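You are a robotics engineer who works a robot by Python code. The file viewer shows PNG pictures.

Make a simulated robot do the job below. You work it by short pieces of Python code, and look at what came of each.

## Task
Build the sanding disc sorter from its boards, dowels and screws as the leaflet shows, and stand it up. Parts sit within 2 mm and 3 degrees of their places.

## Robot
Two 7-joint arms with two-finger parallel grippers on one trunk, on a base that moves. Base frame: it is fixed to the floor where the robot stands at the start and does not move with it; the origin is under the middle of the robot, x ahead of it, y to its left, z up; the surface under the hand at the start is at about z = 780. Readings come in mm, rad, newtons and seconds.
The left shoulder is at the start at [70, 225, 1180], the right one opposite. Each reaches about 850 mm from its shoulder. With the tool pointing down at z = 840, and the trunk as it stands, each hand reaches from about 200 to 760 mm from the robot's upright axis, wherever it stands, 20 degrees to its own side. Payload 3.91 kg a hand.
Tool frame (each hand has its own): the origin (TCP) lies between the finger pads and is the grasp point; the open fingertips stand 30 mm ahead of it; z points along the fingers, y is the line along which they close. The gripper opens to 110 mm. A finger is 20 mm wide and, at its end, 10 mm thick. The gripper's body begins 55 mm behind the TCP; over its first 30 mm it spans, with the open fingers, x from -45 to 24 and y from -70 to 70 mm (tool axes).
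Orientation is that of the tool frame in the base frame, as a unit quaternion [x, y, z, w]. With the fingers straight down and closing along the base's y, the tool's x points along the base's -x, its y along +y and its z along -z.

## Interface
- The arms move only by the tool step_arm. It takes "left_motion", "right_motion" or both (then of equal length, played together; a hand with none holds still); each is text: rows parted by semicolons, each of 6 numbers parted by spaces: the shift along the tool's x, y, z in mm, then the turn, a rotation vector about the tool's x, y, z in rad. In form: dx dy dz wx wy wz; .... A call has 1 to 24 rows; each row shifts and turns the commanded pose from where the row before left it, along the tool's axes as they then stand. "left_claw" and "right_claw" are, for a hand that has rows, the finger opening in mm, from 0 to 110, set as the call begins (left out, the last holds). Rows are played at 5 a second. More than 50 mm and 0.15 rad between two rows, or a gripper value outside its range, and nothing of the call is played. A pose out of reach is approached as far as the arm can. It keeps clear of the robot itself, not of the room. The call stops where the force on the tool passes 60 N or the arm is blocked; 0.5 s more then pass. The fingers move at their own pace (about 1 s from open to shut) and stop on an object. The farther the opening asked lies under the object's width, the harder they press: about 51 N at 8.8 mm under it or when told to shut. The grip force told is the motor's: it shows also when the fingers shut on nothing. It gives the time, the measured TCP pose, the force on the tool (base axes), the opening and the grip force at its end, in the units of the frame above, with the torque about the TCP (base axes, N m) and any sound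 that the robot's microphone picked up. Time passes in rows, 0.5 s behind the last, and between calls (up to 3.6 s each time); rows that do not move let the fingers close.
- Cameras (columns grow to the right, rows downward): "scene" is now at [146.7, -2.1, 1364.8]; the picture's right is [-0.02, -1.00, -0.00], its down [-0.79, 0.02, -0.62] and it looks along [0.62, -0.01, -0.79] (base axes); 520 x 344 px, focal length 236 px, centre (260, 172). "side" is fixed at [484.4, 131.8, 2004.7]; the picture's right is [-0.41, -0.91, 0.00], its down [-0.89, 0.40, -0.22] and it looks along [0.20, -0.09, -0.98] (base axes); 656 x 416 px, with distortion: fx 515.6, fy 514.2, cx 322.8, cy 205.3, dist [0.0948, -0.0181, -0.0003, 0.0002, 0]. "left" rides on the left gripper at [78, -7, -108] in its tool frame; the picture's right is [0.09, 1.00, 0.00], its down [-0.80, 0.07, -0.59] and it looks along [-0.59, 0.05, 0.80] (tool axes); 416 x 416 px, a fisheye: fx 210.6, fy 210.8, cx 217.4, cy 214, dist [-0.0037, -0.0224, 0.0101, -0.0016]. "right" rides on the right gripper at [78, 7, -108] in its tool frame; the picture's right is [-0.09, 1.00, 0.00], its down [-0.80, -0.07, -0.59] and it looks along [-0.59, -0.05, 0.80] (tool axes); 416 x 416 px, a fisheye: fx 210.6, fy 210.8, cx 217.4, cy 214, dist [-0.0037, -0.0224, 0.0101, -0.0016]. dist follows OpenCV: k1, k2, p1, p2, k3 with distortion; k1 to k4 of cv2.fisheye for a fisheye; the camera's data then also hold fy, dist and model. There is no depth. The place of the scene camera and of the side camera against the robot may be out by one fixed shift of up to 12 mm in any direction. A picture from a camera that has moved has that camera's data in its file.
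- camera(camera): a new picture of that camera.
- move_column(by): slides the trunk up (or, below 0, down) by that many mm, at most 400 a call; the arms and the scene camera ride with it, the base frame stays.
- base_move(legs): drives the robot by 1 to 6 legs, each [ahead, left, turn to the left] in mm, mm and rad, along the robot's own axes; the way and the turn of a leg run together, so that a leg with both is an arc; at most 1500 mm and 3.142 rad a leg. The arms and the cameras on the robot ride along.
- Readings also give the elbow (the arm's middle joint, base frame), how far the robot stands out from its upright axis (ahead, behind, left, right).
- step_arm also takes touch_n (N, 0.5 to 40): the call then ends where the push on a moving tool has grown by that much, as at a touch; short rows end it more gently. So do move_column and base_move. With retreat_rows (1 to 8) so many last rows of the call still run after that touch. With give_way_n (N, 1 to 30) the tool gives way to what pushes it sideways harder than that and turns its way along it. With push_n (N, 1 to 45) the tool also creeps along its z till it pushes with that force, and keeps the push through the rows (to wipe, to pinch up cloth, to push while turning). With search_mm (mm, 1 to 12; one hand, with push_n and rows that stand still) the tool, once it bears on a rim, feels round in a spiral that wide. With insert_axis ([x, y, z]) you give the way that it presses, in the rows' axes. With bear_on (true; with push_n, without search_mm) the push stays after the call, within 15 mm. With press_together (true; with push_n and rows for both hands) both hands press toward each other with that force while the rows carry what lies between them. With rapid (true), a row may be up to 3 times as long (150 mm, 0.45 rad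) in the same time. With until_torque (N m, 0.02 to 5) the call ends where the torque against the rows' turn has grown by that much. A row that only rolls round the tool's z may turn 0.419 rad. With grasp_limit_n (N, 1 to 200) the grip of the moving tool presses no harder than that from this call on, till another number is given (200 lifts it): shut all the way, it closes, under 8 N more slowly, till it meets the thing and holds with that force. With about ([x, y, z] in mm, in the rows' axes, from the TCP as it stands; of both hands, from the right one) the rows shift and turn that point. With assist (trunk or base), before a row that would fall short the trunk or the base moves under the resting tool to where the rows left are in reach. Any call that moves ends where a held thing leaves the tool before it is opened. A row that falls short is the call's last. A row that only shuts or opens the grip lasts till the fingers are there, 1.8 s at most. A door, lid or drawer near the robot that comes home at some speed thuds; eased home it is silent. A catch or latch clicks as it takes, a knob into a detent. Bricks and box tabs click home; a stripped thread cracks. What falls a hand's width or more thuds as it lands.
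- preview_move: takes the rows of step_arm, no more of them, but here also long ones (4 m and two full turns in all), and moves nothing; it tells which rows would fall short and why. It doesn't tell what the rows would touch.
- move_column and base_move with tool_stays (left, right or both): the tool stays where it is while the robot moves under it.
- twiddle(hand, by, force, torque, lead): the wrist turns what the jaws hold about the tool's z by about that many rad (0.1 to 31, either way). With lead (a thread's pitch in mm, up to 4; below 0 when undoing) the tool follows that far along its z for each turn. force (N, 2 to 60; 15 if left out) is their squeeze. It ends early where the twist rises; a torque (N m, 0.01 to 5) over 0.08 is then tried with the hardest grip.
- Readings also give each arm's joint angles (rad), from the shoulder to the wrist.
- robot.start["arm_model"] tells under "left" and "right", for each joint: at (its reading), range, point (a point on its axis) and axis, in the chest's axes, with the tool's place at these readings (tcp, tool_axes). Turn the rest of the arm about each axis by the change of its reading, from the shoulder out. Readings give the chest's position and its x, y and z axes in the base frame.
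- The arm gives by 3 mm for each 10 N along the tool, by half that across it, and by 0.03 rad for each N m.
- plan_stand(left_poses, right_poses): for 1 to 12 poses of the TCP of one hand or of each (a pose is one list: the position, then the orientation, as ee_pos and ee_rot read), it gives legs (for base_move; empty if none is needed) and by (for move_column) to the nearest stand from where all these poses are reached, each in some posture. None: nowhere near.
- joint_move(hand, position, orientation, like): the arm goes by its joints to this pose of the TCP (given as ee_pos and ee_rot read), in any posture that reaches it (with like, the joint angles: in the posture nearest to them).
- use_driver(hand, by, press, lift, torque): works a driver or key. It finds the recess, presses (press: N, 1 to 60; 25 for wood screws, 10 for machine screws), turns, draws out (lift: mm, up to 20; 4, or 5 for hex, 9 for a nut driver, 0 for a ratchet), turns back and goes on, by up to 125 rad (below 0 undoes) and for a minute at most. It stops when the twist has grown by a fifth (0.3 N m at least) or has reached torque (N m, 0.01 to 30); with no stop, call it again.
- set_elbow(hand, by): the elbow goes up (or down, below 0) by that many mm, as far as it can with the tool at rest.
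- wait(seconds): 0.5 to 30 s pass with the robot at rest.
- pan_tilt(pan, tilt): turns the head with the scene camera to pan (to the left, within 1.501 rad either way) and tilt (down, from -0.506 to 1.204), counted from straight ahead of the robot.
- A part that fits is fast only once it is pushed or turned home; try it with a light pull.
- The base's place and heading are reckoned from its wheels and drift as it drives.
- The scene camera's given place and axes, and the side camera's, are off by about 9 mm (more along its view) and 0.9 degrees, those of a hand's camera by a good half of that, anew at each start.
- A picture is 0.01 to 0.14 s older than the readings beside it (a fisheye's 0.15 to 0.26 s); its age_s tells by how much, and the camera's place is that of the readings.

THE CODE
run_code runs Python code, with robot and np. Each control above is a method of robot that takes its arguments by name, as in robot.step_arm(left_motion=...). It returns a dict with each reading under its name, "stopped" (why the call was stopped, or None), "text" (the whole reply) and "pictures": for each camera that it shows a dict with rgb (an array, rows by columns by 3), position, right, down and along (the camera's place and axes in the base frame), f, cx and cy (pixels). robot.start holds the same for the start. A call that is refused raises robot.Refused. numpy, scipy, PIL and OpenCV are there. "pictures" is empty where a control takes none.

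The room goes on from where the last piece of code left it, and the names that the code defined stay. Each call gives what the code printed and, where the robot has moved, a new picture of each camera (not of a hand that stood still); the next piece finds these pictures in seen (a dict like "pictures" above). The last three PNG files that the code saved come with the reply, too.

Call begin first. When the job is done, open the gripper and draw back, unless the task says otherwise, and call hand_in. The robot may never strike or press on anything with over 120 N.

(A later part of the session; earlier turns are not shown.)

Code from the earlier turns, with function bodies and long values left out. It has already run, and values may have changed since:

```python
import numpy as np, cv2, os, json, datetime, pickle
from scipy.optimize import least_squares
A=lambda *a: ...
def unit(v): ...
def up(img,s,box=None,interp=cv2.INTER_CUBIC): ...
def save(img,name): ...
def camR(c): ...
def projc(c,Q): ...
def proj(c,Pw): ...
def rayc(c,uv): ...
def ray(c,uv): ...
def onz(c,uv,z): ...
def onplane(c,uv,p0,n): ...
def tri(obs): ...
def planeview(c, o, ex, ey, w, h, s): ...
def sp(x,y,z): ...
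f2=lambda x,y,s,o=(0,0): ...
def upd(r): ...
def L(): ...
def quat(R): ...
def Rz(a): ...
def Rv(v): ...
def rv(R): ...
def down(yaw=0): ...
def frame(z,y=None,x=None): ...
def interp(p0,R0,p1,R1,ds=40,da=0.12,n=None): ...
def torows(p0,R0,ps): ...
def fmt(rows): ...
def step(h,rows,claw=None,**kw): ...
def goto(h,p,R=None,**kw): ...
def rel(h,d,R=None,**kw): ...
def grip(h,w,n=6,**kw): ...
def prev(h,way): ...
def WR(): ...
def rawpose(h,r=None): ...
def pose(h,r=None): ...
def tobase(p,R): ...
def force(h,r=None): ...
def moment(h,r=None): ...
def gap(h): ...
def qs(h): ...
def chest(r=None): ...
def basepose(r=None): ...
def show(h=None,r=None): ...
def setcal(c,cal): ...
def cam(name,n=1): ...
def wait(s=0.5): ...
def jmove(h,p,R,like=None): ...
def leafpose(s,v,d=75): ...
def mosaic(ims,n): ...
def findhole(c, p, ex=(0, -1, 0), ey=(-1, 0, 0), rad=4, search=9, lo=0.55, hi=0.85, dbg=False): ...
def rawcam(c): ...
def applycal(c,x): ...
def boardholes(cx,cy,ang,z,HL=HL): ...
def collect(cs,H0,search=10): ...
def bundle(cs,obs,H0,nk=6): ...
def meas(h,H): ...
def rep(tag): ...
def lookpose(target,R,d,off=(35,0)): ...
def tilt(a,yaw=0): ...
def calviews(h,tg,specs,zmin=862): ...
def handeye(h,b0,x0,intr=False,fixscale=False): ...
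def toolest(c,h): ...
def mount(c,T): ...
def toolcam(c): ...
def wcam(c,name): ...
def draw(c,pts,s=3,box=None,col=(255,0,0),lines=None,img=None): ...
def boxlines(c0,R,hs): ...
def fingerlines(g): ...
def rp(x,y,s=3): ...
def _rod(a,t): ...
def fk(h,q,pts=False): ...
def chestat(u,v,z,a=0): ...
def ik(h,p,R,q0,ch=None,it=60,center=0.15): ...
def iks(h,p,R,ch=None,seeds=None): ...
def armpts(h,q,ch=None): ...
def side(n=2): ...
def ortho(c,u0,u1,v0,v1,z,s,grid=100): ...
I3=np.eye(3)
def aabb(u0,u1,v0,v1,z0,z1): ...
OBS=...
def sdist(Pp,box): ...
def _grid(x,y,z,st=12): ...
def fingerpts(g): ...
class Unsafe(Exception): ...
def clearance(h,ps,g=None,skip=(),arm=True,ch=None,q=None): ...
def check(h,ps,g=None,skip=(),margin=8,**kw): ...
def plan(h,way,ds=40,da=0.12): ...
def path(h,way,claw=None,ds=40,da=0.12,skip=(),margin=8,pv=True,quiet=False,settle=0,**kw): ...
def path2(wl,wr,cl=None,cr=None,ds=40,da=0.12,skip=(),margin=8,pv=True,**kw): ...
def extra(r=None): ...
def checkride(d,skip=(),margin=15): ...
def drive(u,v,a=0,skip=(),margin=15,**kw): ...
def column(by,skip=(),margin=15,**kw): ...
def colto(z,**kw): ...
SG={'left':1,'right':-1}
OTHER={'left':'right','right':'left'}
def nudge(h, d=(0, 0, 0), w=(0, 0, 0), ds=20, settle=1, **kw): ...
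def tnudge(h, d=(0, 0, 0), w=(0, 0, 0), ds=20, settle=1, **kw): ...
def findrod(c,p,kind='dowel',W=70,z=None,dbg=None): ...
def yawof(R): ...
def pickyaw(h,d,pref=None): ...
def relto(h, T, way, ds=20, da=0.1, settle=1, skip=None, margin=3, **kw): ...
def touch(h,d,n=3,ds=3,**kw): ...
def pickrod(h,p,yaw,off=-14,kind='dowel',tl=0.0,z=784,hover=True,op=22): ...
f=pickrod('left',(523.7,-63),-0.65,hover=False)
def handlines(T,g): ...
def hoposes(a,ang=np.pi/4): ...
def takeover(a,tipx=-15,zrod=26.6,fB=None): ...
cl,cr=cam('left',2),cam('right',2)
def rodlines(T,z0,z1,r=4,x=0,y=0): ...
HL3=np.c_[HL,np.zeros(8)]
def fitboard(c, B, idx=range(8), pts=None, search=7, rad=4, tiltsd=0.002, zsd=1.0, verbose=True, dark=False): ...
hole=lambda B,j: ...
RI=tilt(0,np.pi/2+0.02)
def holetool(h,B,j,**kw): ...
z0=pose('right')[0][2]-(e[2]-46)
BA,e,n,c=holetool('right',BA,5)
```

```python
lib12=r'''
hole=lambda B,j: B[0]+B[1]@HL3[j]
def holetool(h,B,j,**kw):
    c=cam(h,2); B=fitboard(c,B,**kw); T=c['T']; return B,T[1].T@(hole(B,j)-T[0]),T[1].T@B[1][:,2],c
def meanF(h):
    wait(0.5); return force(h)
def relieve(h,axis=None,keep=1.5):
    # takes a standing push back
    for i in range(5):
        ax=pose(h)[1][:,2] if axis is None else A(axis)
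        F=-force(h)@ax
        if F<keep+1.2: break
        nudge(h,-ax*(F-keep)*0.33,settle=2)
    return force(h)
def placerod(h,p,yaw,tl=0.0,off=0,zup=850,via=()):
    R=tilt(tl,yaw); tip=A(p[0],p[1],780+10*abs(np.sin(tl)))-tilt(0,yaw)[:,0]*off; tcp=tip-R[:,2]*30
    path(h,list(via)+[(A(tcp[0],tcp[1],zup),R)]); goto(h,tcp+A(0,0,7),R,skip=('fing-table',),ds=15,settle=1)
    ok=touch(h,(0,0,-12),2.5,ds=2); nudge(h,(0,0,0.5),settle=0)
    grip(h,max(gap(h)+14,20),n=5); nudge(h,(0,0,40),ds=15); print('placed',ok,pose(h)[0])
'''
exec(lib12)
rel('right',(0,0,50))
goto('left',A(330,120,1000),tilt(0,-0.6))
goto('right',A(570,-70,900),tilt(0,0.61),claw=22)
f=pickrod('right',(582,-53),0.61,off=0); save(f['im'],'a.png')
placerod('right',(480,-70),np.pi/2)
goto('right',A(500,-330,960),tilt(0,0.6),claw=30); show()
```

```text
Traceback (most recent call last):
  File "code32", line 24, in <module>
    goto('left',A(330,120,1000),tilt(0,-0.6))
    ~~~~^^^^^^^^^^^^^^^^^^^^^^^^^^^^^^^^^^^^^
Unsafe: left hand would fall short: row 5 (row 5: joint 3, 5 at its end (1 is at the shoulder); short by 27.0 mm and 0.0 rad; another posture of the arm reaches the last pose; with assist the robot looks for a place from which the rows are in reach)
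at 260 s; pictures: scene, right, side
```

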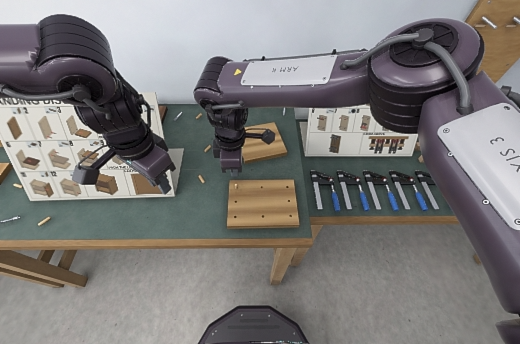

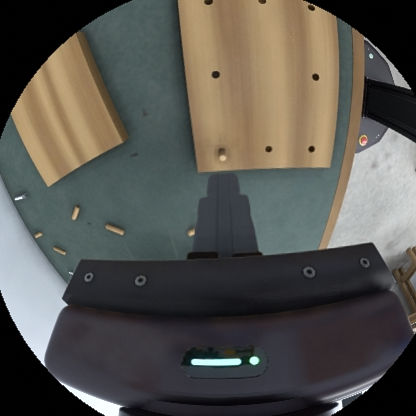

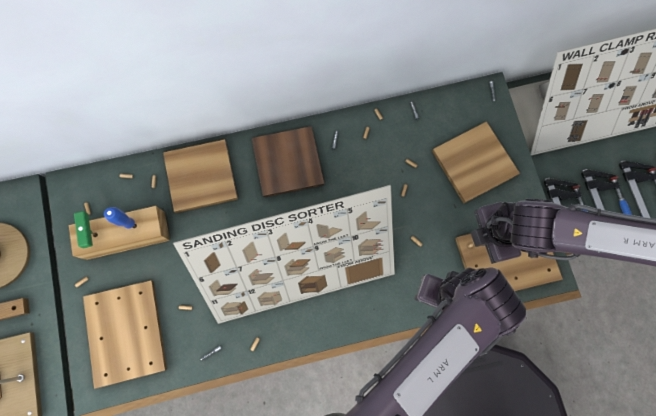

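```python
lib13=r'''
def parkpose(h,dx=390,dy=300,dz=-240):
    s=SG[h]; c,Rc=chest(); Rb=Rz(basepose()[2])
    return c+Rb@A(dx,s*dy,dz),Rb@Rv([-s*0.35,0,0])@tilt(0.25,-s*0.6)
def park(h,claw=None,**kw): return goto(h,*parkpose(h,**kw),claw=claw)
def park2(cl=None,cr=None,**kw): return path2([parkpose('left',**kw)],[parkpose('right',**kw)],cl,cr)
'''
exec(lib13)
park2(24,22)
drive(20,-110,0)
goto('right',A(570,-70,900),tilt(0,0.61),claw=22)
f=pickrod('right',(582,-53),0.61,off=0); save(f['im'],'a.png')
placerod('right',(480,-70),np.pi/2)
park('right',30); show()
```

```text
Traceback (most recent call last):
  File "code33", line 13, in <module>
    f=pickrod('right',(582,-53),0.61,off=0); save(f['im'],'a.png')
Unsafe: right too near: {'body-leaf': -1.9}
at 268 s; pictures: scene, right, left, side
```

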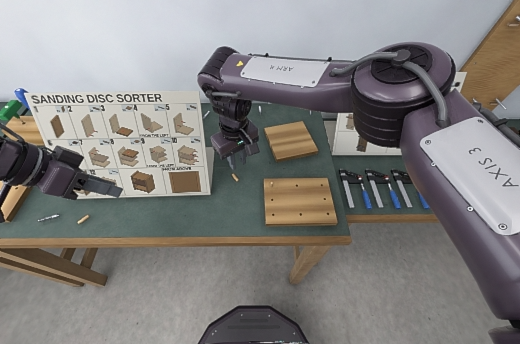

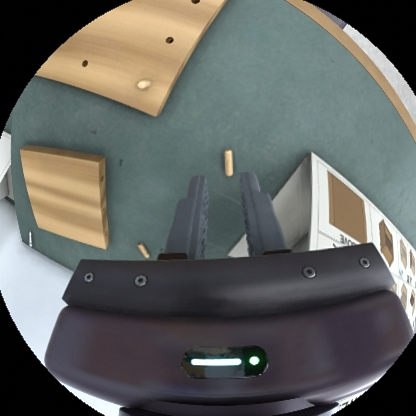

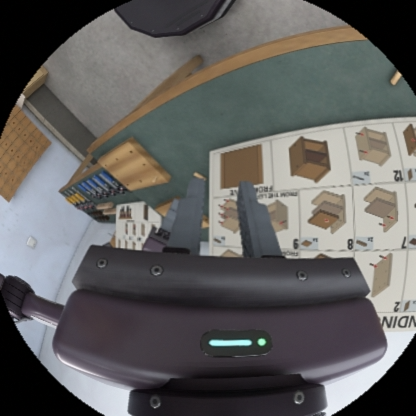

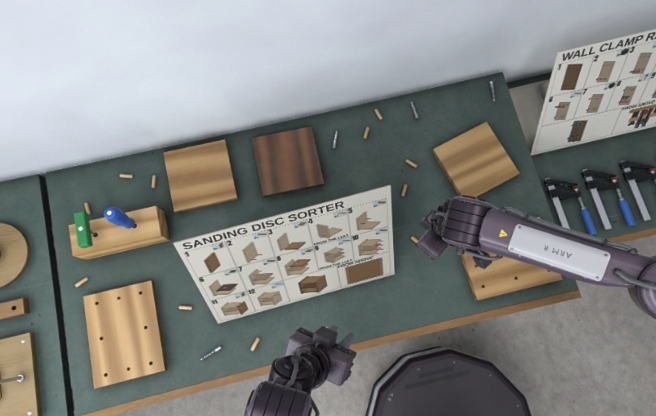

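```python
HB=[((-24,26),(-70,70),(-108,-55)),((-45,-24),(-28,28),(-108,-55)),((58,98),(-26,26),(-132,-88))]
_cyl=np.array([[r*np.cos(a),r*np.sin(a),z] for z,r in((-115,42),(-135,42),(-155,50),(-175,55),(-195,55),(-215,55),(-235,50)) for a in np.linspace(0,2*np.pi,20,endpoint=False)])
_body=np.vstack([_grid(*b) for b in HB]+[_cyl])
f=pickrod('right',(582,-53),0.61,off=-3,tl=0.2); save(f['im'],'a.png')
placerod('right',(480,-70),np.pi/2,tl=0.2,off=-3,via=[(A(520,-90,870),None)])
park('right',30); show()
```

```text
rod at [582.31 -54.17 784.  ] yaw 0.6 len 33.0 wid 8.8
touch True -0.6
gap 6.0 6.0 51.4
placed True [477.86 -79.3  853.6 ]
left p [ 415.33  188.03 1005.1 ] z [0.209, -0.463, -0.861] y [0.571, 0.773, -0.277] F [ 0.4  0.4 -0.4] M [ 0.    0.   -0.02] gap 24.1 0.1 q [ 2.15  1.67 -2.14  2.15 -1.16  0.27  1.55]
right p [ 410.76 -410.34 1001.6 ] z [0.208, 0.466, -0.86] y [-0.558, 0.779, 0.287] F [ 0.6 -0.6  0.1] M [-0.03 -0.02 -0.01] gap 30.3 0.0 q [ 1.93  1.65 -1.96  2.16 -1.13  0.28  1.58]
base [20.038, -111.127, -0.006] chest z 1245.2 t 287.5
at 287 s; pictures: scene, right, side, a.png
```

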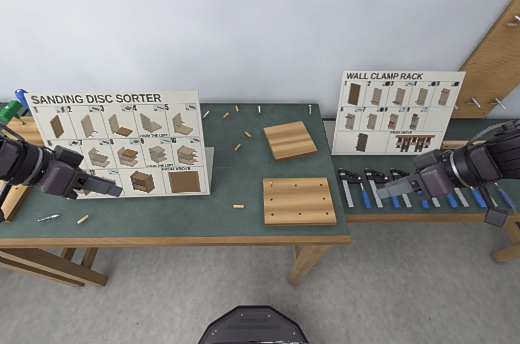

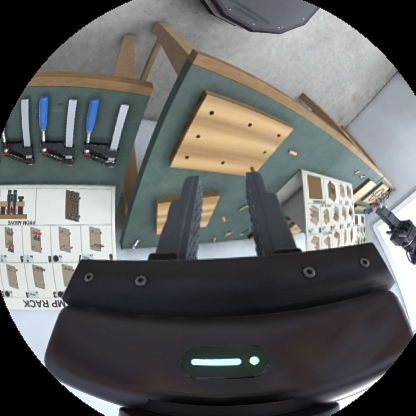

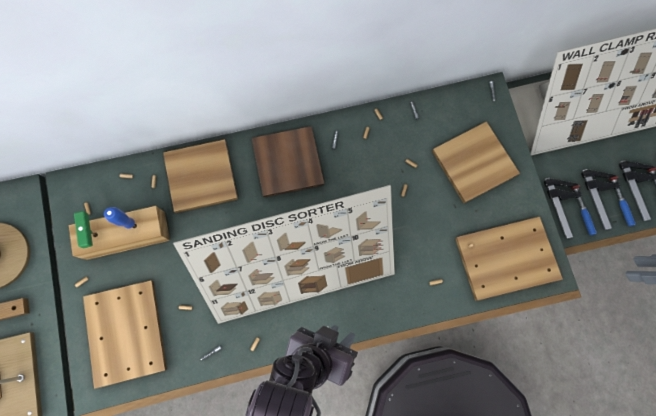

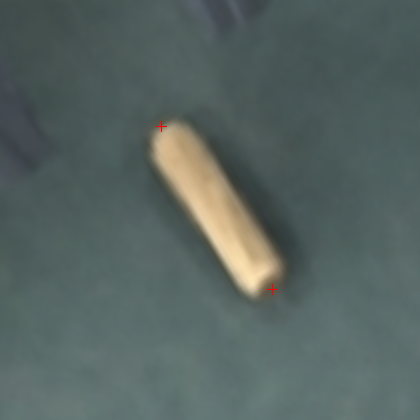

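```python
lib14=r'''
def handover(a,X,tipx=-15,zrod=26.6,via=None):
    b=OTHER[a]; RA,RB=hoposes(a); X=A(X)
    pA=X-RA[:,2]*zrod; pB=X-RB[:,2]*(-tipx+30+40)
    if via is not None: path(a,via)
    w={a:[(pA,RA)],b:[(pB,RB)]}; cl={a:None,b:26}
    path2(w['left'],w['right'],cl['left'],cl['right']); wait()
    if gap(a)<3: raise Unsafe('rod lost')
    takeover(a,tipx,zrod)
    ca,cb=cam(a,2),cam(b,2); TB=cb['T']; zt=30+16
    ims=[draw(toolcam(cb),None,6,(180,140,270,230),lines=rodlines((np.zeros(3),I3),16,46)),draw(ca,None,6,(175,160,265,250),lines=rodlines(TB,16,46))]
    return mosaic(ims,2)
def rodlines(T,z0,z1,r=4,x=0,y=0):
    ls=[((x+dx,y+dy,z0),(x+dx,y+dy,z1)) for dx,dy in((0,r),(0,-r))]
    a=np.linspace(0,2*np.pi,13); ls+=[((x+r*np.cos(a[i]),y+r*np.sin(a[i]),z1),(x+r*np.cos(a[i+1]),y+r*np.sin(a[i+1]),z1)) for i in range(12)]
    return [(T[0]+T[1]@A(p),T[0]+T[1]@A(q)) for p,q in ls]
def centre(h,meas,want,tol=0.6,n=6):
    # meas() gives the target in tool axes and its normal; moves till it is at want
    want=A(want)
    for i in range(n):
        e,nn=meas(); d=e-want; w=np.cross(A(0,0,1),-nn)
        if np.abs(d[:2]).max()<tol and abs(d[2])<2.5 and np.linalg.norm(w)<0.012: break
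        if np.linalg.norm(d[:2])>25: raise Unsafe('target far off %s'%e)
        g=1 if i==0 else 0.6
        if np.linalg.norm(w)<0.008: w=w*0
        tnudge(h,d*A(g,g,1)-np.cross(w*0.8,want),w*0.8,settle=2)
    print('centred',i,e,nn.round(3).tolist()); return e
'''
exec(lib14)
f=pickrod('left',(480,-70),-np.pi/2)
im=handover('left',(490,-130,930),via=[(A(490,-70,900),None)]); save(im,'a.png')
path2([parkpose('left')],[(A(470,-200,930),tilt(0,1.2))],cl=24)
goto('right',hole(BA,7)+A(0,0,46+12),RI,settle=2)
def measA(j,**kw):
    def m():
        global BA
        BA,e,n,c=holetool('right',BA,j,verbose=False,**kw); return e,n
    return m
e=centre('right',measA(7,idx=[0,1,2,3,4,6,7]),(0.7,0,53)); show('right')
```

```text
rod at [480.09 -70.58 784.  ] yaw -1.58 len 32.8 wid 9.4
touch True 0.2
gap 6.2 6.2 50.8
takeover err [-0.47  1.53  0.39] gapB 5.6 F [-0.16 -0.24 -1.4 ] [0.26 2.29 0.7 ]
gapB 5.6
centred 2 [ 0.77  0.3  52.96] [-0.003, 0.006, -1.0]
right p [ 446.47 -167.25  851.4 ] z [-0.005, 0.004, -1.0] y [-1.0, -0.019, 0.005] F [-1.4  1.2 -0.3] M [ 0.04  0.01 -0.03] gap 5.6 51.2 q [ 1.77  0.21 -2.28  1.74 -0.88  0.1   1.46]
at 314 s; pictures: scene, right, left, side, a.png
```

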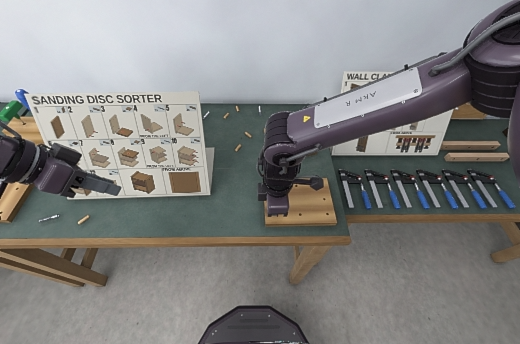

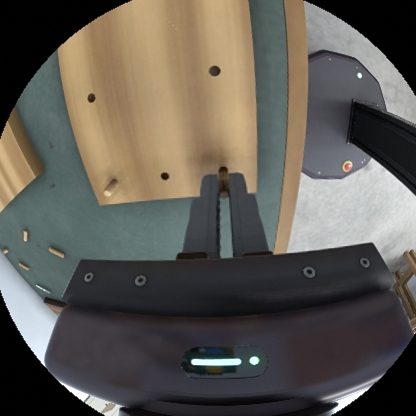

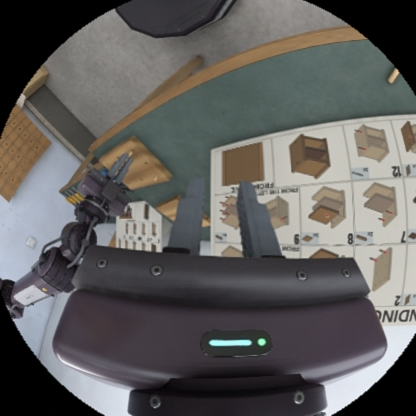

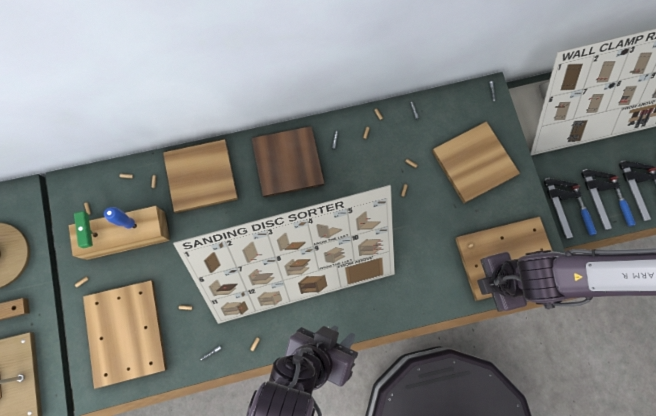

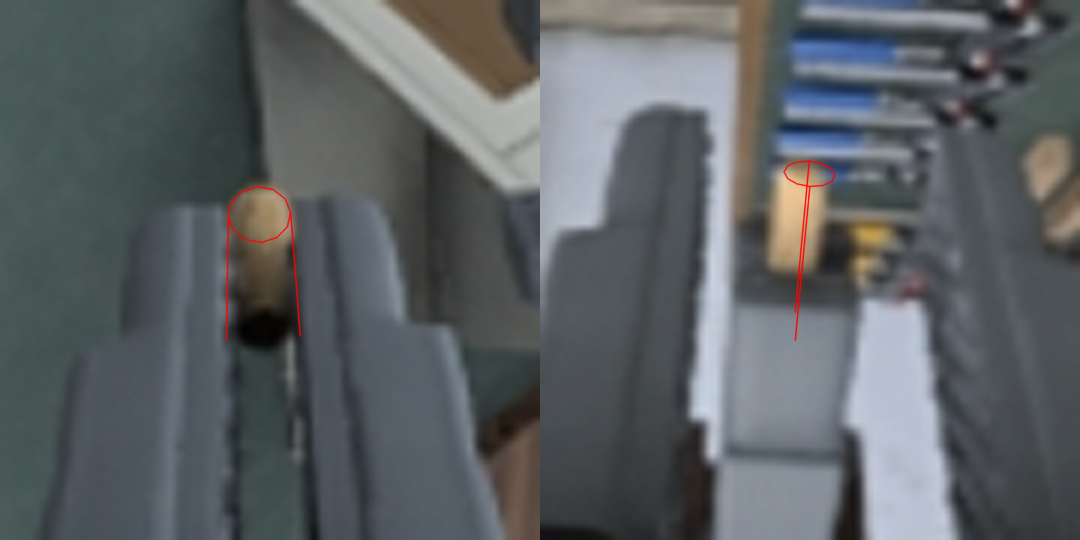

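```python
m=measA(7,idx=[0,1,2,3,4,6])
tnudge('right',(0.4,0,0),settle=0)
r=tnudge('right',(0,0,16),ds=1.5,settle=0,touch_n=5); show('right'); print(m())
for F in(12,20):
    r=step('right',[np.zeros(6)]*10,push_n=F); show('right'); extra(); print(m())
print(relieve('right')); print(m())
grip('right',22,n=4); tnudge('right',(0,0,-28),settle=1); grip('right',0,n=5)
r=tnudge('right',(0,0,22),ds=1.5,settle=0,touch_n=3); print('top',m())
r=step('right',[np.zeros(6)]*10,push_n=35); print('pressed',m(),force('right'))
print(relieve('right')); tnudge('right',(0,0,-40)); show('right')
```

```text
right p [ 446.33 -168.6   841.8 ] z [-0.005, 0.004, -1.0] y [-1.0, -0.019, 0.005] F [-0.2  0.2 -2.4] M [-0.    0.01 -0.02] gap 5.6 50.7 q [ 1.7   0.23 -2.23  1.7  -0.92  0.05  1.42]
STOPPED stopped in row 9 (right hand): the force on the tool changed by as much as was asked; the commanded pose now lies on the row's line, as far along as the tool got
(array([ 0.59,  0.15, 42.29]), array([-0.  ,  0.01, -1.  ]))
right p [ 445.29 -169.01  837.3 ] z [-0.004, 0.001, -1.0] y [-1.0, -0.018, 0.004] F [-1.6 -1.6 11.8] M [-0.07 -0.    0.  ] gap 5.6 50.8 q [ 1.68  0.23 -2.24  1.68 -0.92  0.04  1.41]
(array([ 0.55,  0.12, 38.65]), array([ 0.  ,  0.01, -1.  ]))
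right p [ 447.12 -167.93  828.9 ] z [-0.004, 0.001, -1.0] y [-1.0, -0.018, 0.004] F [ 0.9 -1.   4. ] M [ 0.17 -0.07  0.02] gap 5.6 51.3 q [ 1.67  0.22 -2.24  1.67 -0.91  0.04  1.4 ]
(array([-0.3 ,  0.14, 31.3 ]), array([ 0.,  0., -1.]))
[-1.45  0.63  2.  ]
(array([-0.78,  0.19, 30.15]), array([ 0.,  0., -1.]))
top (array([-1.97, -1.32, 47.99]), array([ 0.  ,  0.01, -1.  ]))
pressed (array([ 0.29,  3.77, 47.59]), array([-0., -0., -1.])) [ 2.71 -1.81 36.6 ]
[ 0.25 -0.26  2.3 ]
right p [ 446.88 -171.35  885.2 ] z [-0.006, -0.001, -1.0] y [-1.0, -0.02, 0.006] F [ 0.5 -0.1  0.1] M [-0.    0.01 -0.01] gap 0.0 38.5 q [ 1.77  0.29 -2.15  1.78 -1.02  0.08  1.43]
at 335 s; pictures: scene, right, side
```

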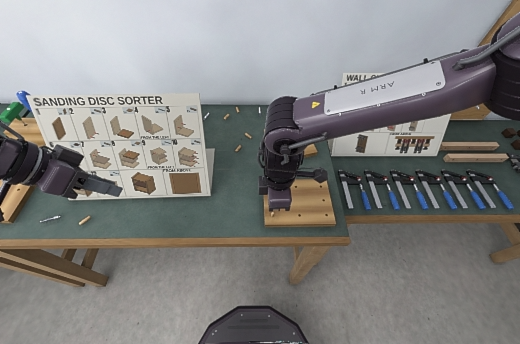

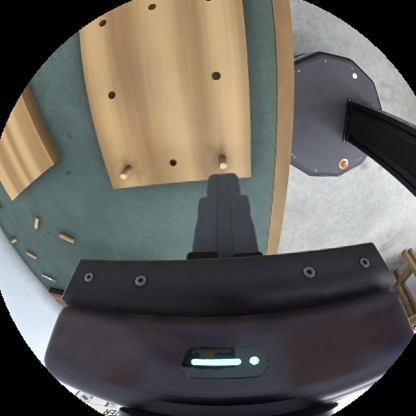

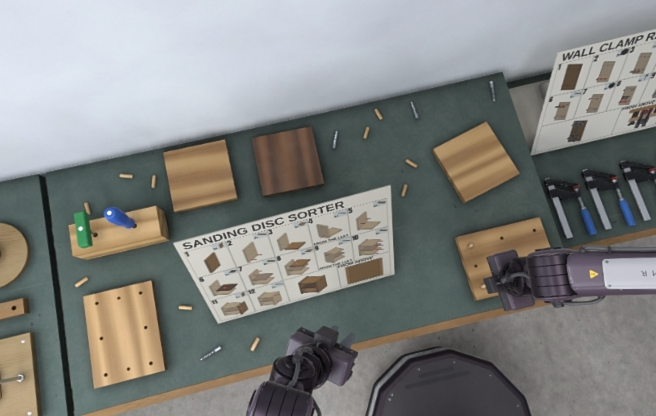

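```python
park2(60,60)
drive(60,-200,0)
goto('right',A(600,-330,980),tilt(0.35,0.0),claw=110,settle=2); V1=cam('right',2)
goto('right',A(720,-230,930),tilt(0.15,0.3),settle=2); V2=cam('right',2)
goto('right',A(560,-300,900),tilt(0.8,0.2),settle=2); V3=cam('right',2)
park('right')
goto('left',A(700,-110,880),Rv([-0.5,0,0])@tilt(0,-1.3),claw=110,settle=2) if False else None
for i,c in enumerate((V1,V2,V3)): save(up(c['rgb'][::-1,::-1],3,(0,130,416,416)),'abc'[i]+'.png')
```

```text
at 350 s; pictures: scene, right, left, side, a.png, b.png, c.png
```

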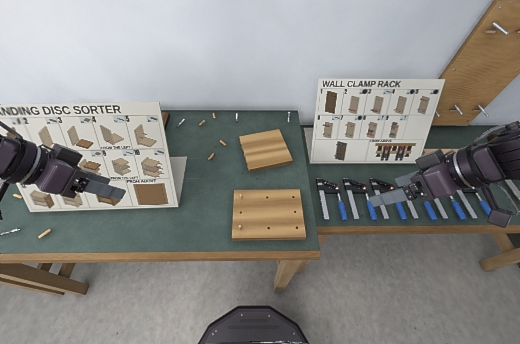

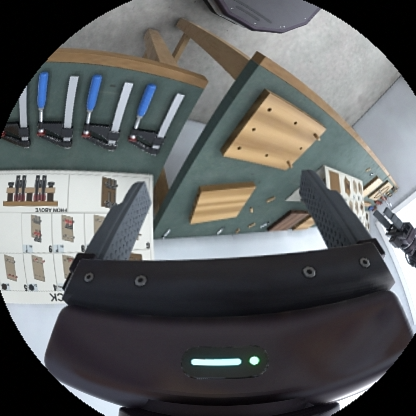

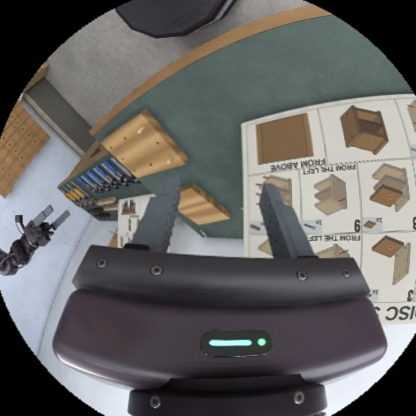

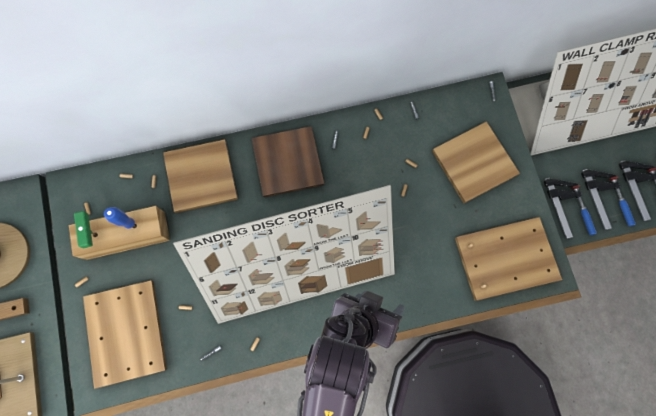

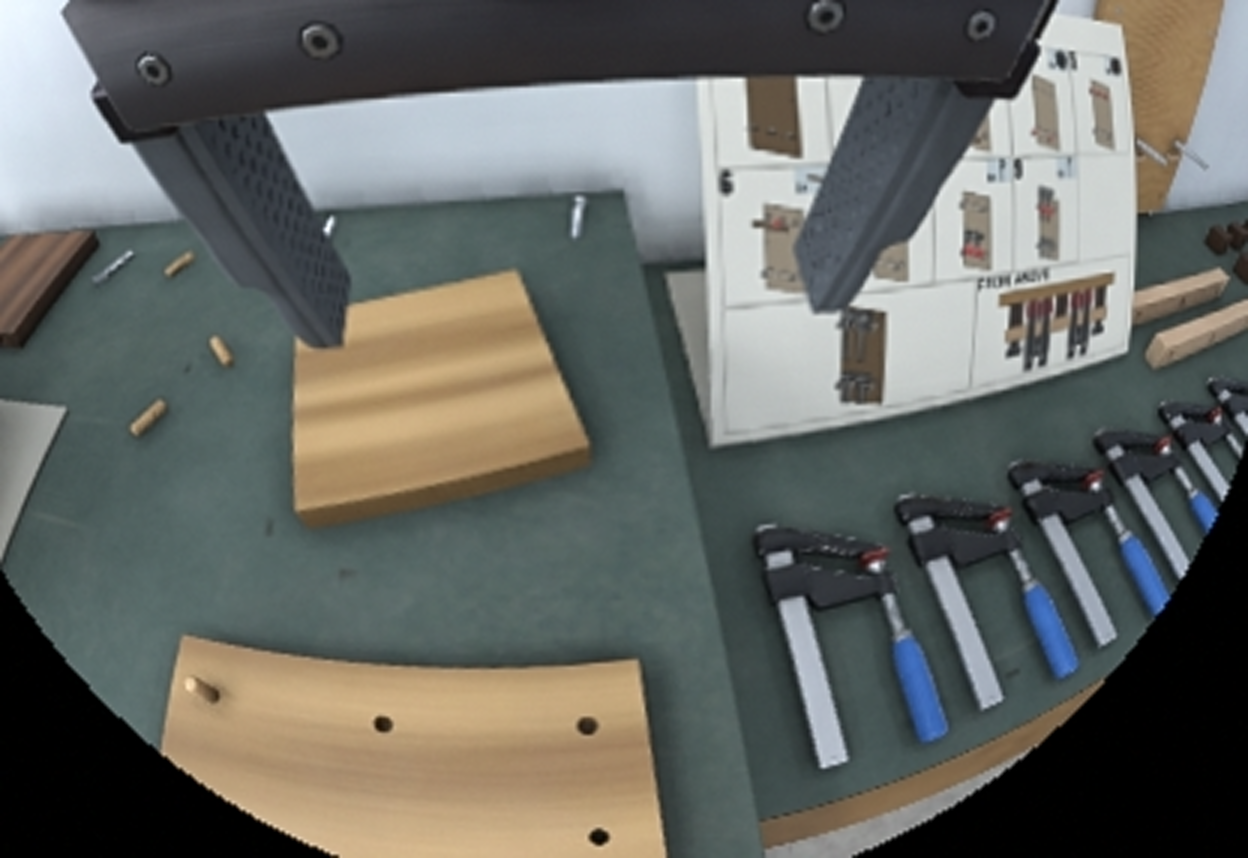

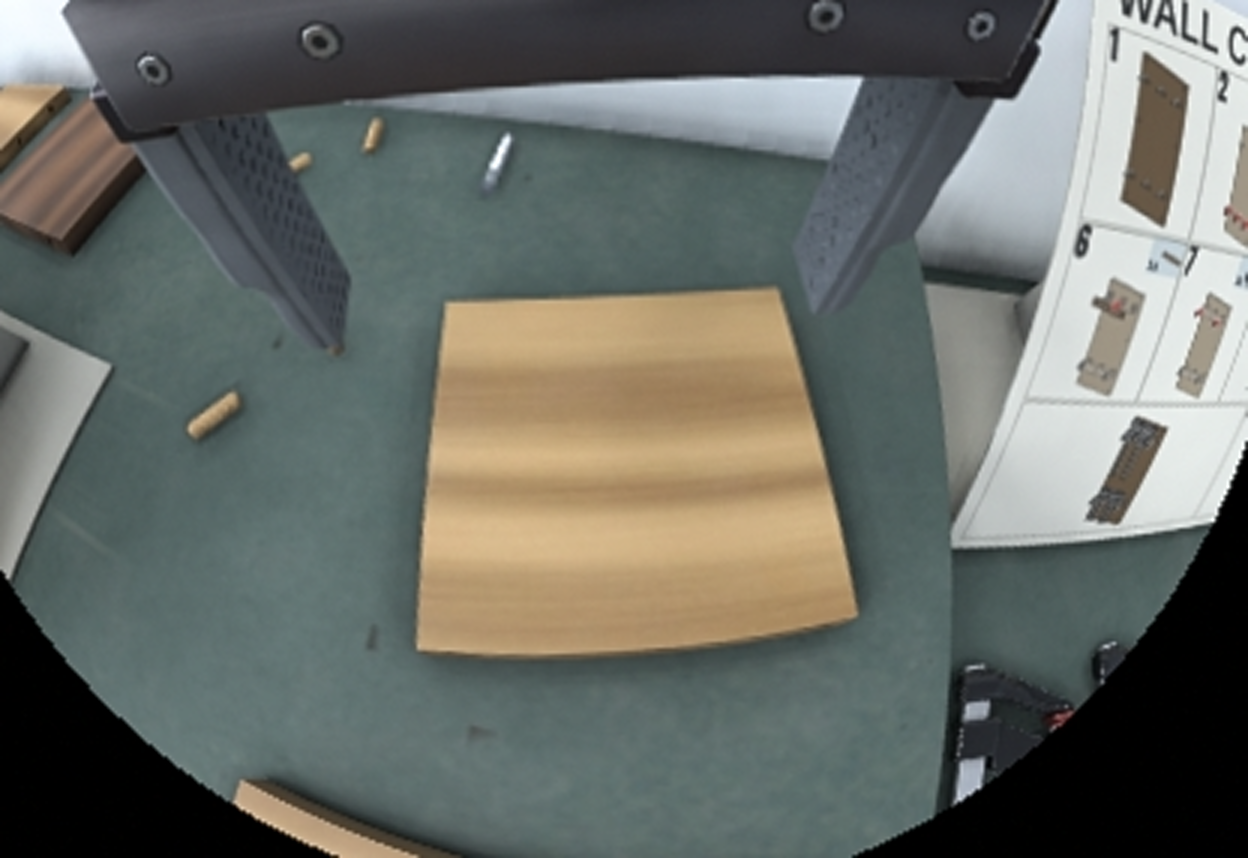

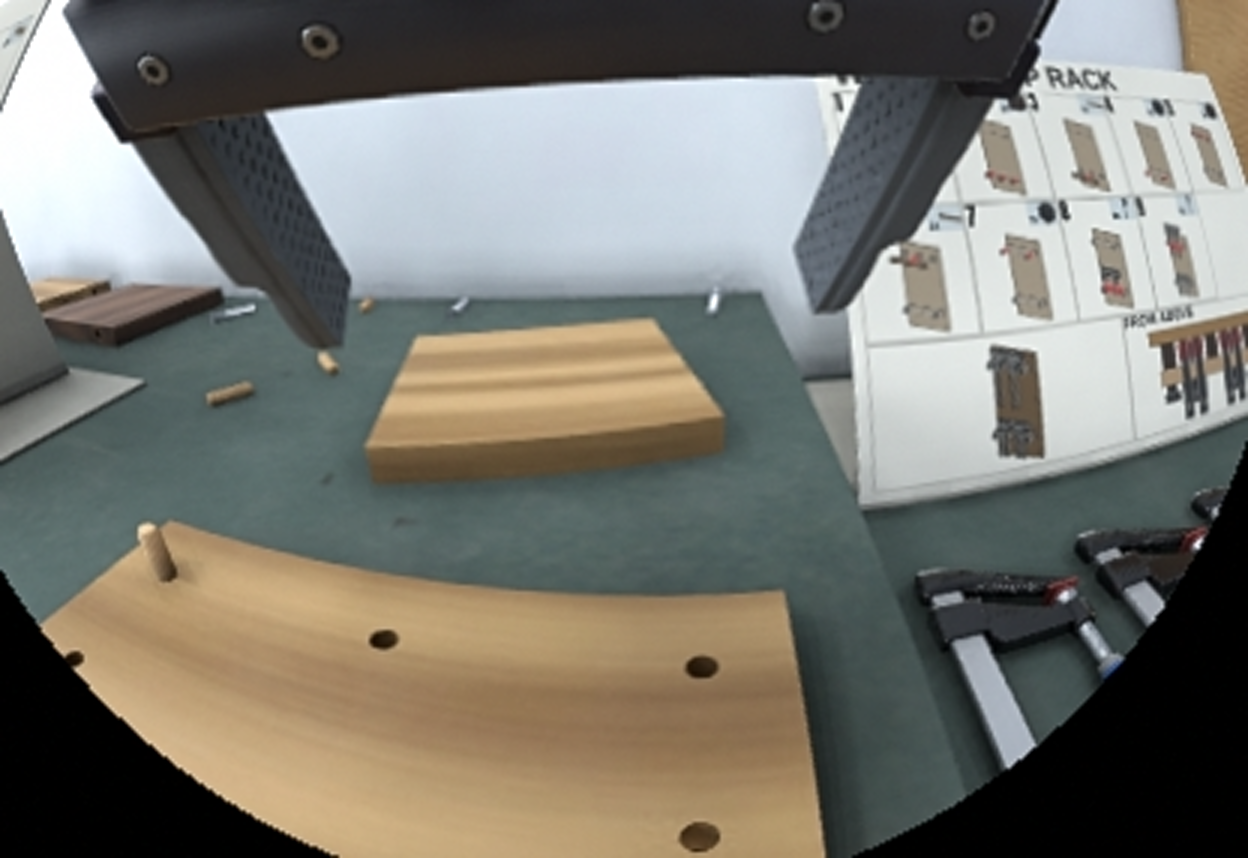

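```python
print('nleaf bottom',tri([(V1,rp(711,446)),(V2,rp(951,548)),(V3,rp(860,508))]))
print('nleaf 6 corner',tri([(V1,rp(719,166)),(V2,rp(1081,220))]))
print('clamp',tri([(V1,rp(766,527)),(V2,rp(972,667)),(V3,rp(926,572))]))
print('leaf foot',tri([(V1,rp(66,406)),(V2,rp(112,364)),(V3,rp(146,382))]))
lib15=r'''
from scipy.ndimage import map_coordinates, gaussian_filter1d
def handmask(c,uv):
    # True where the hand's own body or fingers hide the picture
    if c['name'] not in('left','right'): return (uv[...,0]<3)|(uv[...,1]<3)|(uv[...,0]>c['rgb'].shape[1]-4)|(uv[...,1]>c['rgb'].shape[0]-4)
    m=np.zeros((416,416),np.uint8); t=toolcam(c); g=c['gap']
    for s in(-1,1):
        for box in(((-11,11),(g/2-1,g/2+11),(-2,31)),((-11,11),(g/2-1,g/2+17),(-55,2))):
            V=np.array([[x,s*y,z] for x in box[0] for y in box[1] for z in np.linspace(*box[2],4)])
            cv2.fillConvexPoly(m,cv2.convexHull(proj(t,V).round().astype(np.int32)),1)
    e=proj(t,np.array([[25,y,-55] for y in np.linspace(-75,75,20)])); e=e[np.argsort(e[:,0])]
    cv2.fillPoly(m,[np.vstack([e,[[415,415],[0,415]]]).round().astype(np.int32)],1)
    m=cv2.dilate(m,np.ones((5,5),np.uint8)); yy,xx=np.mgrid[:416,:416]
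    m[np.hypot(xx-219,yy-215.5)>222]=1; m[:3]=1; m[:,:3]=1; m[:,-3:]=1; m[262:]=1
    i=np.clip(uv[...,0].round().astype(int),0,415); j=np.clip(uv[...,1].round().astype(int),0,415)
    return m[j,i]>0
def boxedges(c,p,R,hs,which='all',st=7,trim=6):
    # samples (box axes) on the edges that the camera can see
    hs=A(hs); o=R.T@(c['position']-p); out=[]
    for k in range(3):
        i,j=[a for a in range(3) if a!=k]
        for si in(-1,1):
            for sj in(-1,1):
                vi=si*o[i]>hs[i]; vj=sj*o[j]>hs[j]
                if not(vi or vj): continue
                key=(k,si,sj)
                if callable(which):
                    if not which(k,{i:si,j:sj},vi and vj): continue
                elif which=='sil' and vi and vj: continue
                n=max(2,int(2*(hs[k]-min(trim,hs[k]*0.4))/st)+1)
                for t in np.linspace(-1,1,n)*(hs[k]-min(trim,hs[k]*0.4)):
                    q=np.zeros(3); q[k]=t; q[i]=si*hs[i]; q[j]=sj*hs[j]; d=np.zeros(3); d[k]=1
                    out.append((q,d))
    return np.array([a for a,b in out]),np.array([b for a,b in out])
def edgehits(c,Pw,Dw,rng,ming=6,occl=None):
    uv=proj(c,Pw); tg=proj(c,Pw+Dw*0.5)-uv; tg/=np.linalg.norm(tg,axis=1,keepdims=True)+1e-9; nn=np.c_[-tg[:,1],tg[:,0]]
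    ok=~handmask(c,uv)
    if occl:
        t=np.linspace(0.02,0.98,60)[:,None,None]; line=c['position']+t*(Pw-c['position'])
        for b in occl: ok&=~(sdist(line,b)<1.0).any(0)
    s=np.arange(-rng-1.5,rng+1.51,0.25); prof=0
    img=c['rgb'].astype(np.float32)
    for a in(-1.5,-0.5,0.5,1.5):
        X=uv[:,None,:]+s[None,:,None]*nn[:,None,:]+a*tg[:,None,:]
        prof=prof+np.stack([map_coordinates(img[...,ch],[X[...,1],X[...,0]],order=1,mode='nearest') for ch in range(3)],-1)/4
    g=np.linalg.norm(gaussian_filter1d(prof,2.5,axis=1,order=1),axis=-1)*4
    g[:,:5]=0; g[:,-5:]=0; k=g.argmax(1); r=np.arange(len(k))
    ok&=(k>5)&(k<len(s)-6)&(g[r,k]>ming)
    k=np.clip(k,1,len(s)-2); a,b,d=g[r,k-1],g[r,k],g[r,k+1]; off=s[k]+0.25*np.clip(0.5*(a-d)/(a-2*b+d-1e-9),-1,1)
    return ok,uv+off[:,None]*nn,nn
def fitbox(cs,p,R,hs,sd=(20,20,0.5,0.002,0.002,0.2),sdh=(0.01,0.01,0.01),which='all',rngs=(8,4,2,1.5),occl=None,verbose=True,ming=6):
    p0,R0,h0=A(p),R.copy(),A(hs); x=np.zeros(9); sd=np.r_[sd,sdh]
    st=lambda x:(p0+R0@x[:3],R0@Rv(x[3:6]),h0+x[6:9])
    for rg in rngs:
        p,R,hs=st(x); data=[]
        for c in cs:
            Q,D=boxedges(c,p,R,hs,which)
            if len(Q)==0: continue
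            ok,hit,nn=edgehits(c,p+Q@R.T,D@R.T,rg,ming,occl); data.append((c,Q[ok]/hs,hit[ok],nn[ok]))
        def res(x):
            p,R,hs=st(x)
            return np.concatenate([((proj(c,p+(Q*hs)@R.T)-hit)*nn).sum(1)/0.3 for c,Q,hit,nn in data]+[x/sd*2])
        s=least_squares(res,x,x_scale=np.minimum(sd,[1,1,1,.01,.01,.01,1,1,1]),loss='cauchy' if rg<5 else 'soft_l1',f_scale=1.5 if rg<3 else 4); x=s.x
    p,R,hs=st(x); e=s.fun[:-9]*0.3
    if verbose: print('box',p,'turn',rv(R0.T@R).round(4).tolist(),'size',2*hs,'n',len(e),'med px',np.median(np.abs(e)).round(2),'inl',(np.abs(e)<0.6).mean().round(2))
    return p,R,hs
'''
exec(lib15)
SB=fitbox([V2],A(737,-240,789),Rz(0.24),(75,75,9),which=lambda k,s,crease:k<2 and s[2]==1,rngs=(14,8,4,2,1.5),sdh=(3,3,0.01))
SB=fitbox([V1,V2,V3],*SB,sdh=(3,3,2),rngs=(3,2,1.5))
print(np.arctan2(SB[1][1,0],SB[1][0,0]))
save(mosaic([draw(c,None,3,(200,60,380,220) if c is not V2 else (120,50,300,210),lines=boxlines(*SB)) for c in(V1,V2,V3)],3),'a.png')
```

```text
nleaf bottom (array([ 736.81, -418.49,  707.26]), [0.5323892862358889, 2.5898753683541007, 1.9031818512661114])
nleaf 6 corner (array([ 830.54, -429.44,  863.08]), [0.14616026643778493, 0.20192609561994745])
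clamp (array([ 669.3 , -436.46,  707.83]), [1.052448123357339, 0.22310763654782728, 1.3992175566731964])
leaf foot (array([711.26,  24.5 , 780.94]), [0.16327966295446922, 0.4210863710000109, 0.3985110855907214])
box [ 735.44 -244.15  789.  ] turn [0.0, -0.0, 0.0139] size [150.41 149.92  18.  ] n 80 med px 0.06 inl 1.0
box [ 735.63 -244.06  788.79] turn [0.0008, 0.0046, 0.0001] size [150.73 150.11  17.54] n 295 med px 0.17 inl 0.86
0.25394665914818376
at 350 s; pictures: a.png
```

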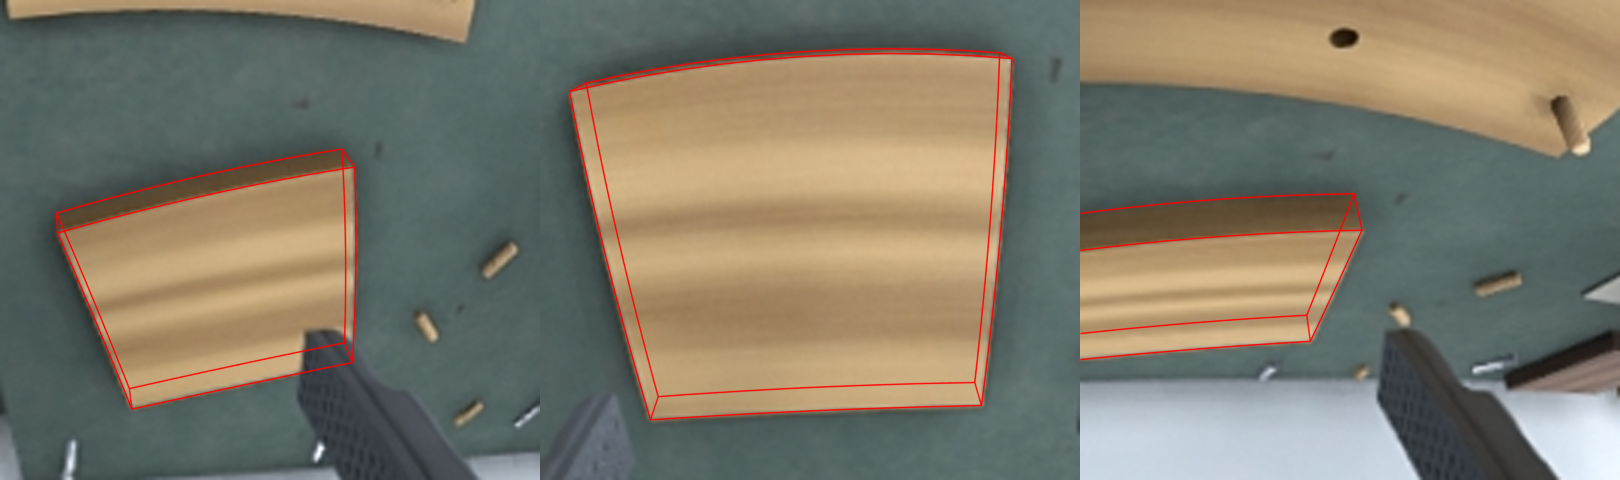

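```python
OBS['nleaf']=(A(830,-650,845),Rv([0,0.53,0]),A(22,238,165)); OBS['nleafback']=aabb(880,947,-900,-412,690,975); OBS['nright']=aabb(420,947,-1800,-390,600,735)
def sideAbox(B): return (B[0]-B[1][:,2]*9,B[1],A(100,75,9))
OBS['sideA']=sideAbox(BA)
lib16=r'''
def pinchposes(c,yaw,half,g=0,z=812):
    ax=Rz(yaw)@A(0,1,0); c=A(c[0],c[1],z)
    return (c+ax*(half+10+g),tilt(0,yaw-np.pi/2)),(c-ax*(half+10+g),tilt(0,yaw+np.pi/2))
def up_(P_,dz): return (P_[0]+A(0,0,dz),P_[1])
def both(dl,dr,settle=1,ds=10,**kw):
    rows={}
    n=max(1,int(np.ceil(max(np.linalg.norm(dl),np.linalg.norm(dr))/ds)))
    for h,d in(('left',dl),('right',dr)):
        R=pose(h)[1]; rows[h+'_motion']=fmt([np.r_[R.T@A(d)/n,0,0,0]]*n+[np.zeros(6)]*settle)
    r=upd(robot.step_arm(**rows,**kw))
    if r['stopped']: print('STOPPED',r['stopped'][:150])
    return r
'''
exec(lib16)
ch=chestat(110,-244,1200,0.0)
PL,PR=pinchposes(SB[0],0.254,75,6)
print(iks('left',*PL,ch)[:1],iks('right',*PR,ch)[:1])
drive(110,-260,0); colto(1200)
path2([up_(PL,100)],[up_(PR,100)],80,80); show()
cl,cr=cam('left',2),cam('right',2)
SB=fitbox([cl,cr],SB[0],SB[1],(75,75,9),rngs=(8,4,2,1.5))
save(mosaic([draw(c,None,3,(80,100,360,270),lines=boxlines(*SB)) for c in(cl,cr)],2),'a.png')
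```

```text
[(array([ 1.49,  0.08, -1.99,  0.78, -1.21,  0.24,  1.02]), 0.26)] [(array([ 1.05, -0.08, -0.24,  0.4 , -0.96, -1.36, -0.69]), 0.32)]
Traceback (most recent call last):
  File "code39", line 24, in <module>
    path2([up_(PL,100)],[up_(PR,100)],80,80); show()
    ~~~~~^^^^^^^^^^^^^^^^^^^^^^^^^^^^^^^^^^^
Unsafe: left too near: {'fing-leaf': -1.0, 'body-leaf': -3.9}
at 353 s; pictures: scene, right, left, side
```

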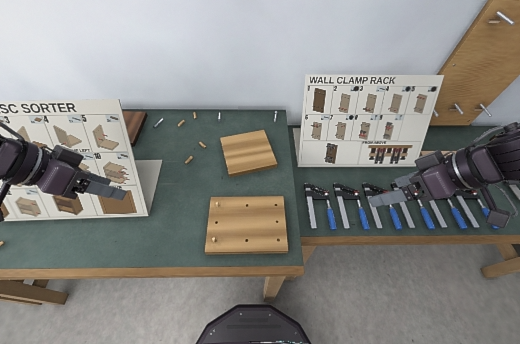

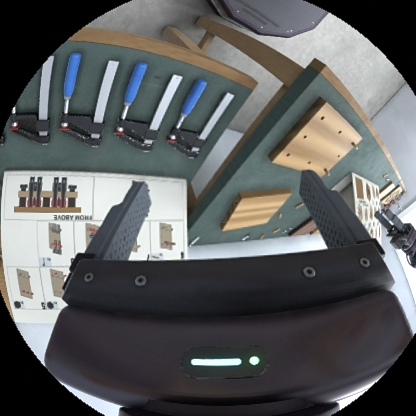

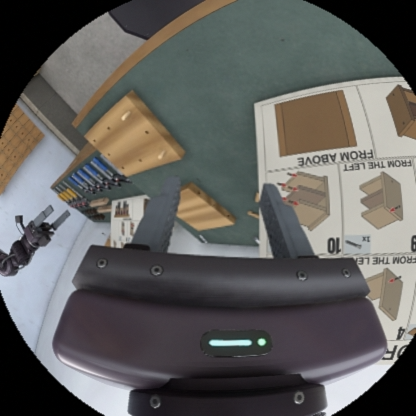

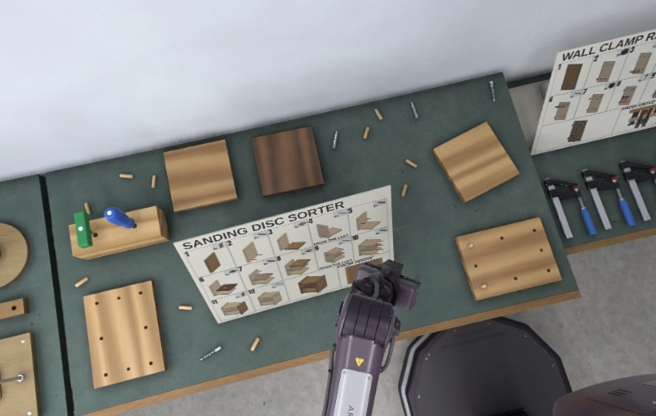

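```python
colto(1250)
def pushpose(c,yaw,half,g,tl,zlow=782.5):
    # open fingers behind the far edge; g = gap at the board's top edge
    R=tilt(tl,yaw); d=Rz(yaw)@A(1,0,0)
    corner=A(c[0],c[1],zlow)+d*(half+g+(798-zlow)*np.tan(tl))
    return corner-R@A(10,0,30),R
P0=pushpose(SB[0],0.254,75,7,0.45)
path('right',[(A(560,-330,960),tilt(0.4,0.2)),up_(P0,70)],claw=100,settle=2)
c=cam('right',2); SB=fitbox([c],SB[0],SB[1],(75,75,9),rngs=(8,4,2,1.5)); y0=np.arctan2(SB[1][1,0],SB[1][0,0])
P0=pushpose(SB[0],y0,75,6,0.45)
goto('right',*P0,skip=('fing-table',),ds=15,settle=1); show('right')
way=[]; cc=SB[0].copy(); n=8
for k in range(n+1):
    yk=y0*(1-k/n)
    if k: cc=cc-Rz(yk)@A(66/n,0,0)
    way.append(pushpose(cc,yk,75,0,0.45))
path('right',way,skip=('fing-table',),ds=5,touch_n=15); show('right'); print(cc)
nudge('right',(6,0,0)); nudge('right',(0,0,70),settle=2)
c=cam('right',2); SB=fitbox([c],cc,Rz(0),(75,75,9),rngs=(14,8,4,2,1.5))
save(draw(c,None,3,(60,20,380,270),lines=boxlines(*SB)),'a.png')
```

```text
SHORT right [ 4.6   3.32 -0.16] 0.006
box [ 737.32 -242.76  788.25] turn [-0.0001, -0.0001, 0.0005] size [150. 150.  18.] n 41 med px 0.04 inl 1.0
Traceback (most recent call last):
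  File "code40", line 12, in <module>
    goto('right',*P0,skip=('fing-table',),ds=15,settle=1); show('right')
    ~~~~^^^^^^^^^^^^^^^^^^^^^^^^^^^^^^^^^^^^^^^^^^^^^^^^^
Unsafe: right hand would fall short: row 3, 4, 5 (row 3: joint 3 at its end (1 is at the shoulder); short by 8.0 mm and 0.0 rad; another posture of the arm reaches the last pose; with assist the robot looks for a place from which the rows are in reach)
at 358 s; pictures: scene, right, left, side
```

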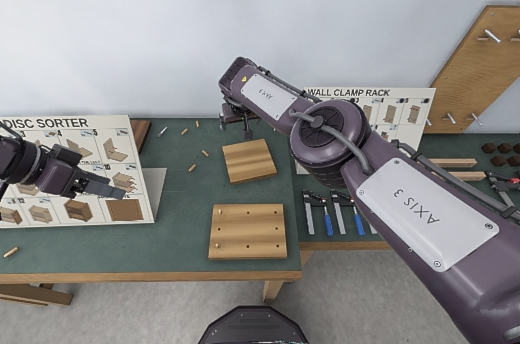

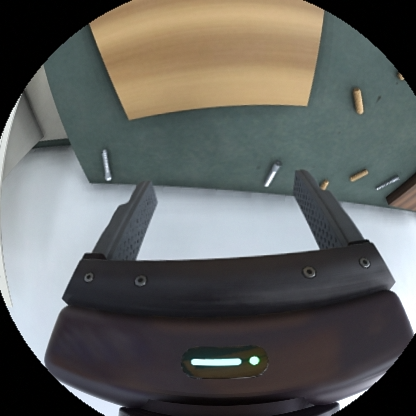

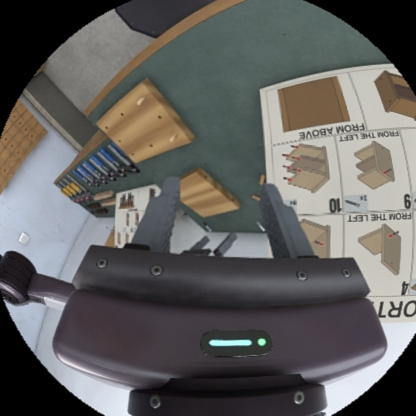

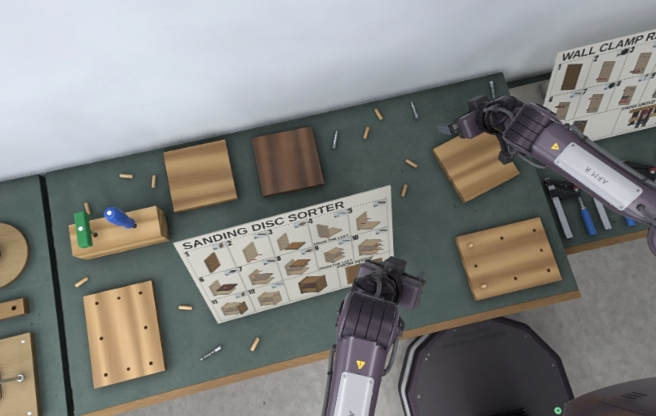

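```python
show()
goto('left',A(450,0,1030),None)
column(-58,margin=5); show('right')
goto('right',*P0,skip=('fing-table',),ds=15,settle=1); show('right')
way=[]; cc=SB[0].copy(); n=8
for k in range(n+1):
    yk=y0*(1-k/n)
    if k: cc=cc-Rz(yk)@A(68/n,0,0)
    way.append(pushpose(cc,yk,75,0,0.45))
path('right',way,skip=('fing-table',),ds=5,touch_n=15); show('right'); print(cc)
nudge('right',(6,0,0)); nudge('right',(0,0,70),settle=2)
c=cam('right',2); SB=fitbox([c],cc,Rz(0),(75,75,9),rngs=(14,8,4,2,1.5))
save(draw(c,None,3,(60,20,380,270),lines=boxlines(*SB)),'a.png')
```

```text
left p [ 503.96   40.83 1009.6 ] z [0.203, -0.463, -0.863] y [0.57, 0.773, -0.28] F [0.2 0.7 0.6] M [-0.02  0.01 -0.02] gap 60.1 0.1 q [ 1.81  1.66 -1.8   2.17 -1.15  0.29  1.58]
right p [ 822.93 -219.27  883.7 ] z [0.42, 0.107, -0.901] y [-0.255, 0.967, -0.004] F [ 0.1 -0.5  0.3] M [0.04 0.01 0.02] gap 100.0 0.1 q [ 1.41 -0.35 -2.24  0.24 -0.81  0.29  2.22]
base [109.428, -260.623, -0.008] chest z 1245.8 t 358.4
right p [ 821.23 -219.92  826.5 ] z [0.42, 0.107, -0.901] y [-0.255, 0.967, -0.004] F [-0.4  0.2 -0.4] M [0.02 0.01 0.01] gap 100.0 0.1 q [ 1.4  -0.36 -2.29  0.24 -0.79  0.32  2.26]
right p [ 819.83 -221.11  814.1 ] z [0.423, 0.109, -0.899] y [-0.244, 0.97, 0.003] F [ 0.4  0.4 -0.8] M [ 0.01 -0.04  0.  ] gap 100.0 0.0 q [ 1.39 -0.35 -2.31  0.25 -0.77  0.32  2.29]
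right p [ 746.36 -252.5   813.8 ] z [0.437, -0.001, -0.899] y [-0.005, 1.0, -0.003] F [ 1.2 -0.2  1.7] M [-0.03  0.01 -0.03] gap 100.0 0.0 q [ 1.5   0.02 -1.97  1.02 -0.96 -0.25  2.59]
[ 669.92 -250.3   788.25]
box [ 669.44 -249.82  788.16] turn [0.0, -0.0, 0.0058] size [150. 150.  18.] n 43 med px 0.03 inl 1.0
at 368 s; pictures: scene, right, left, side, a.png
```

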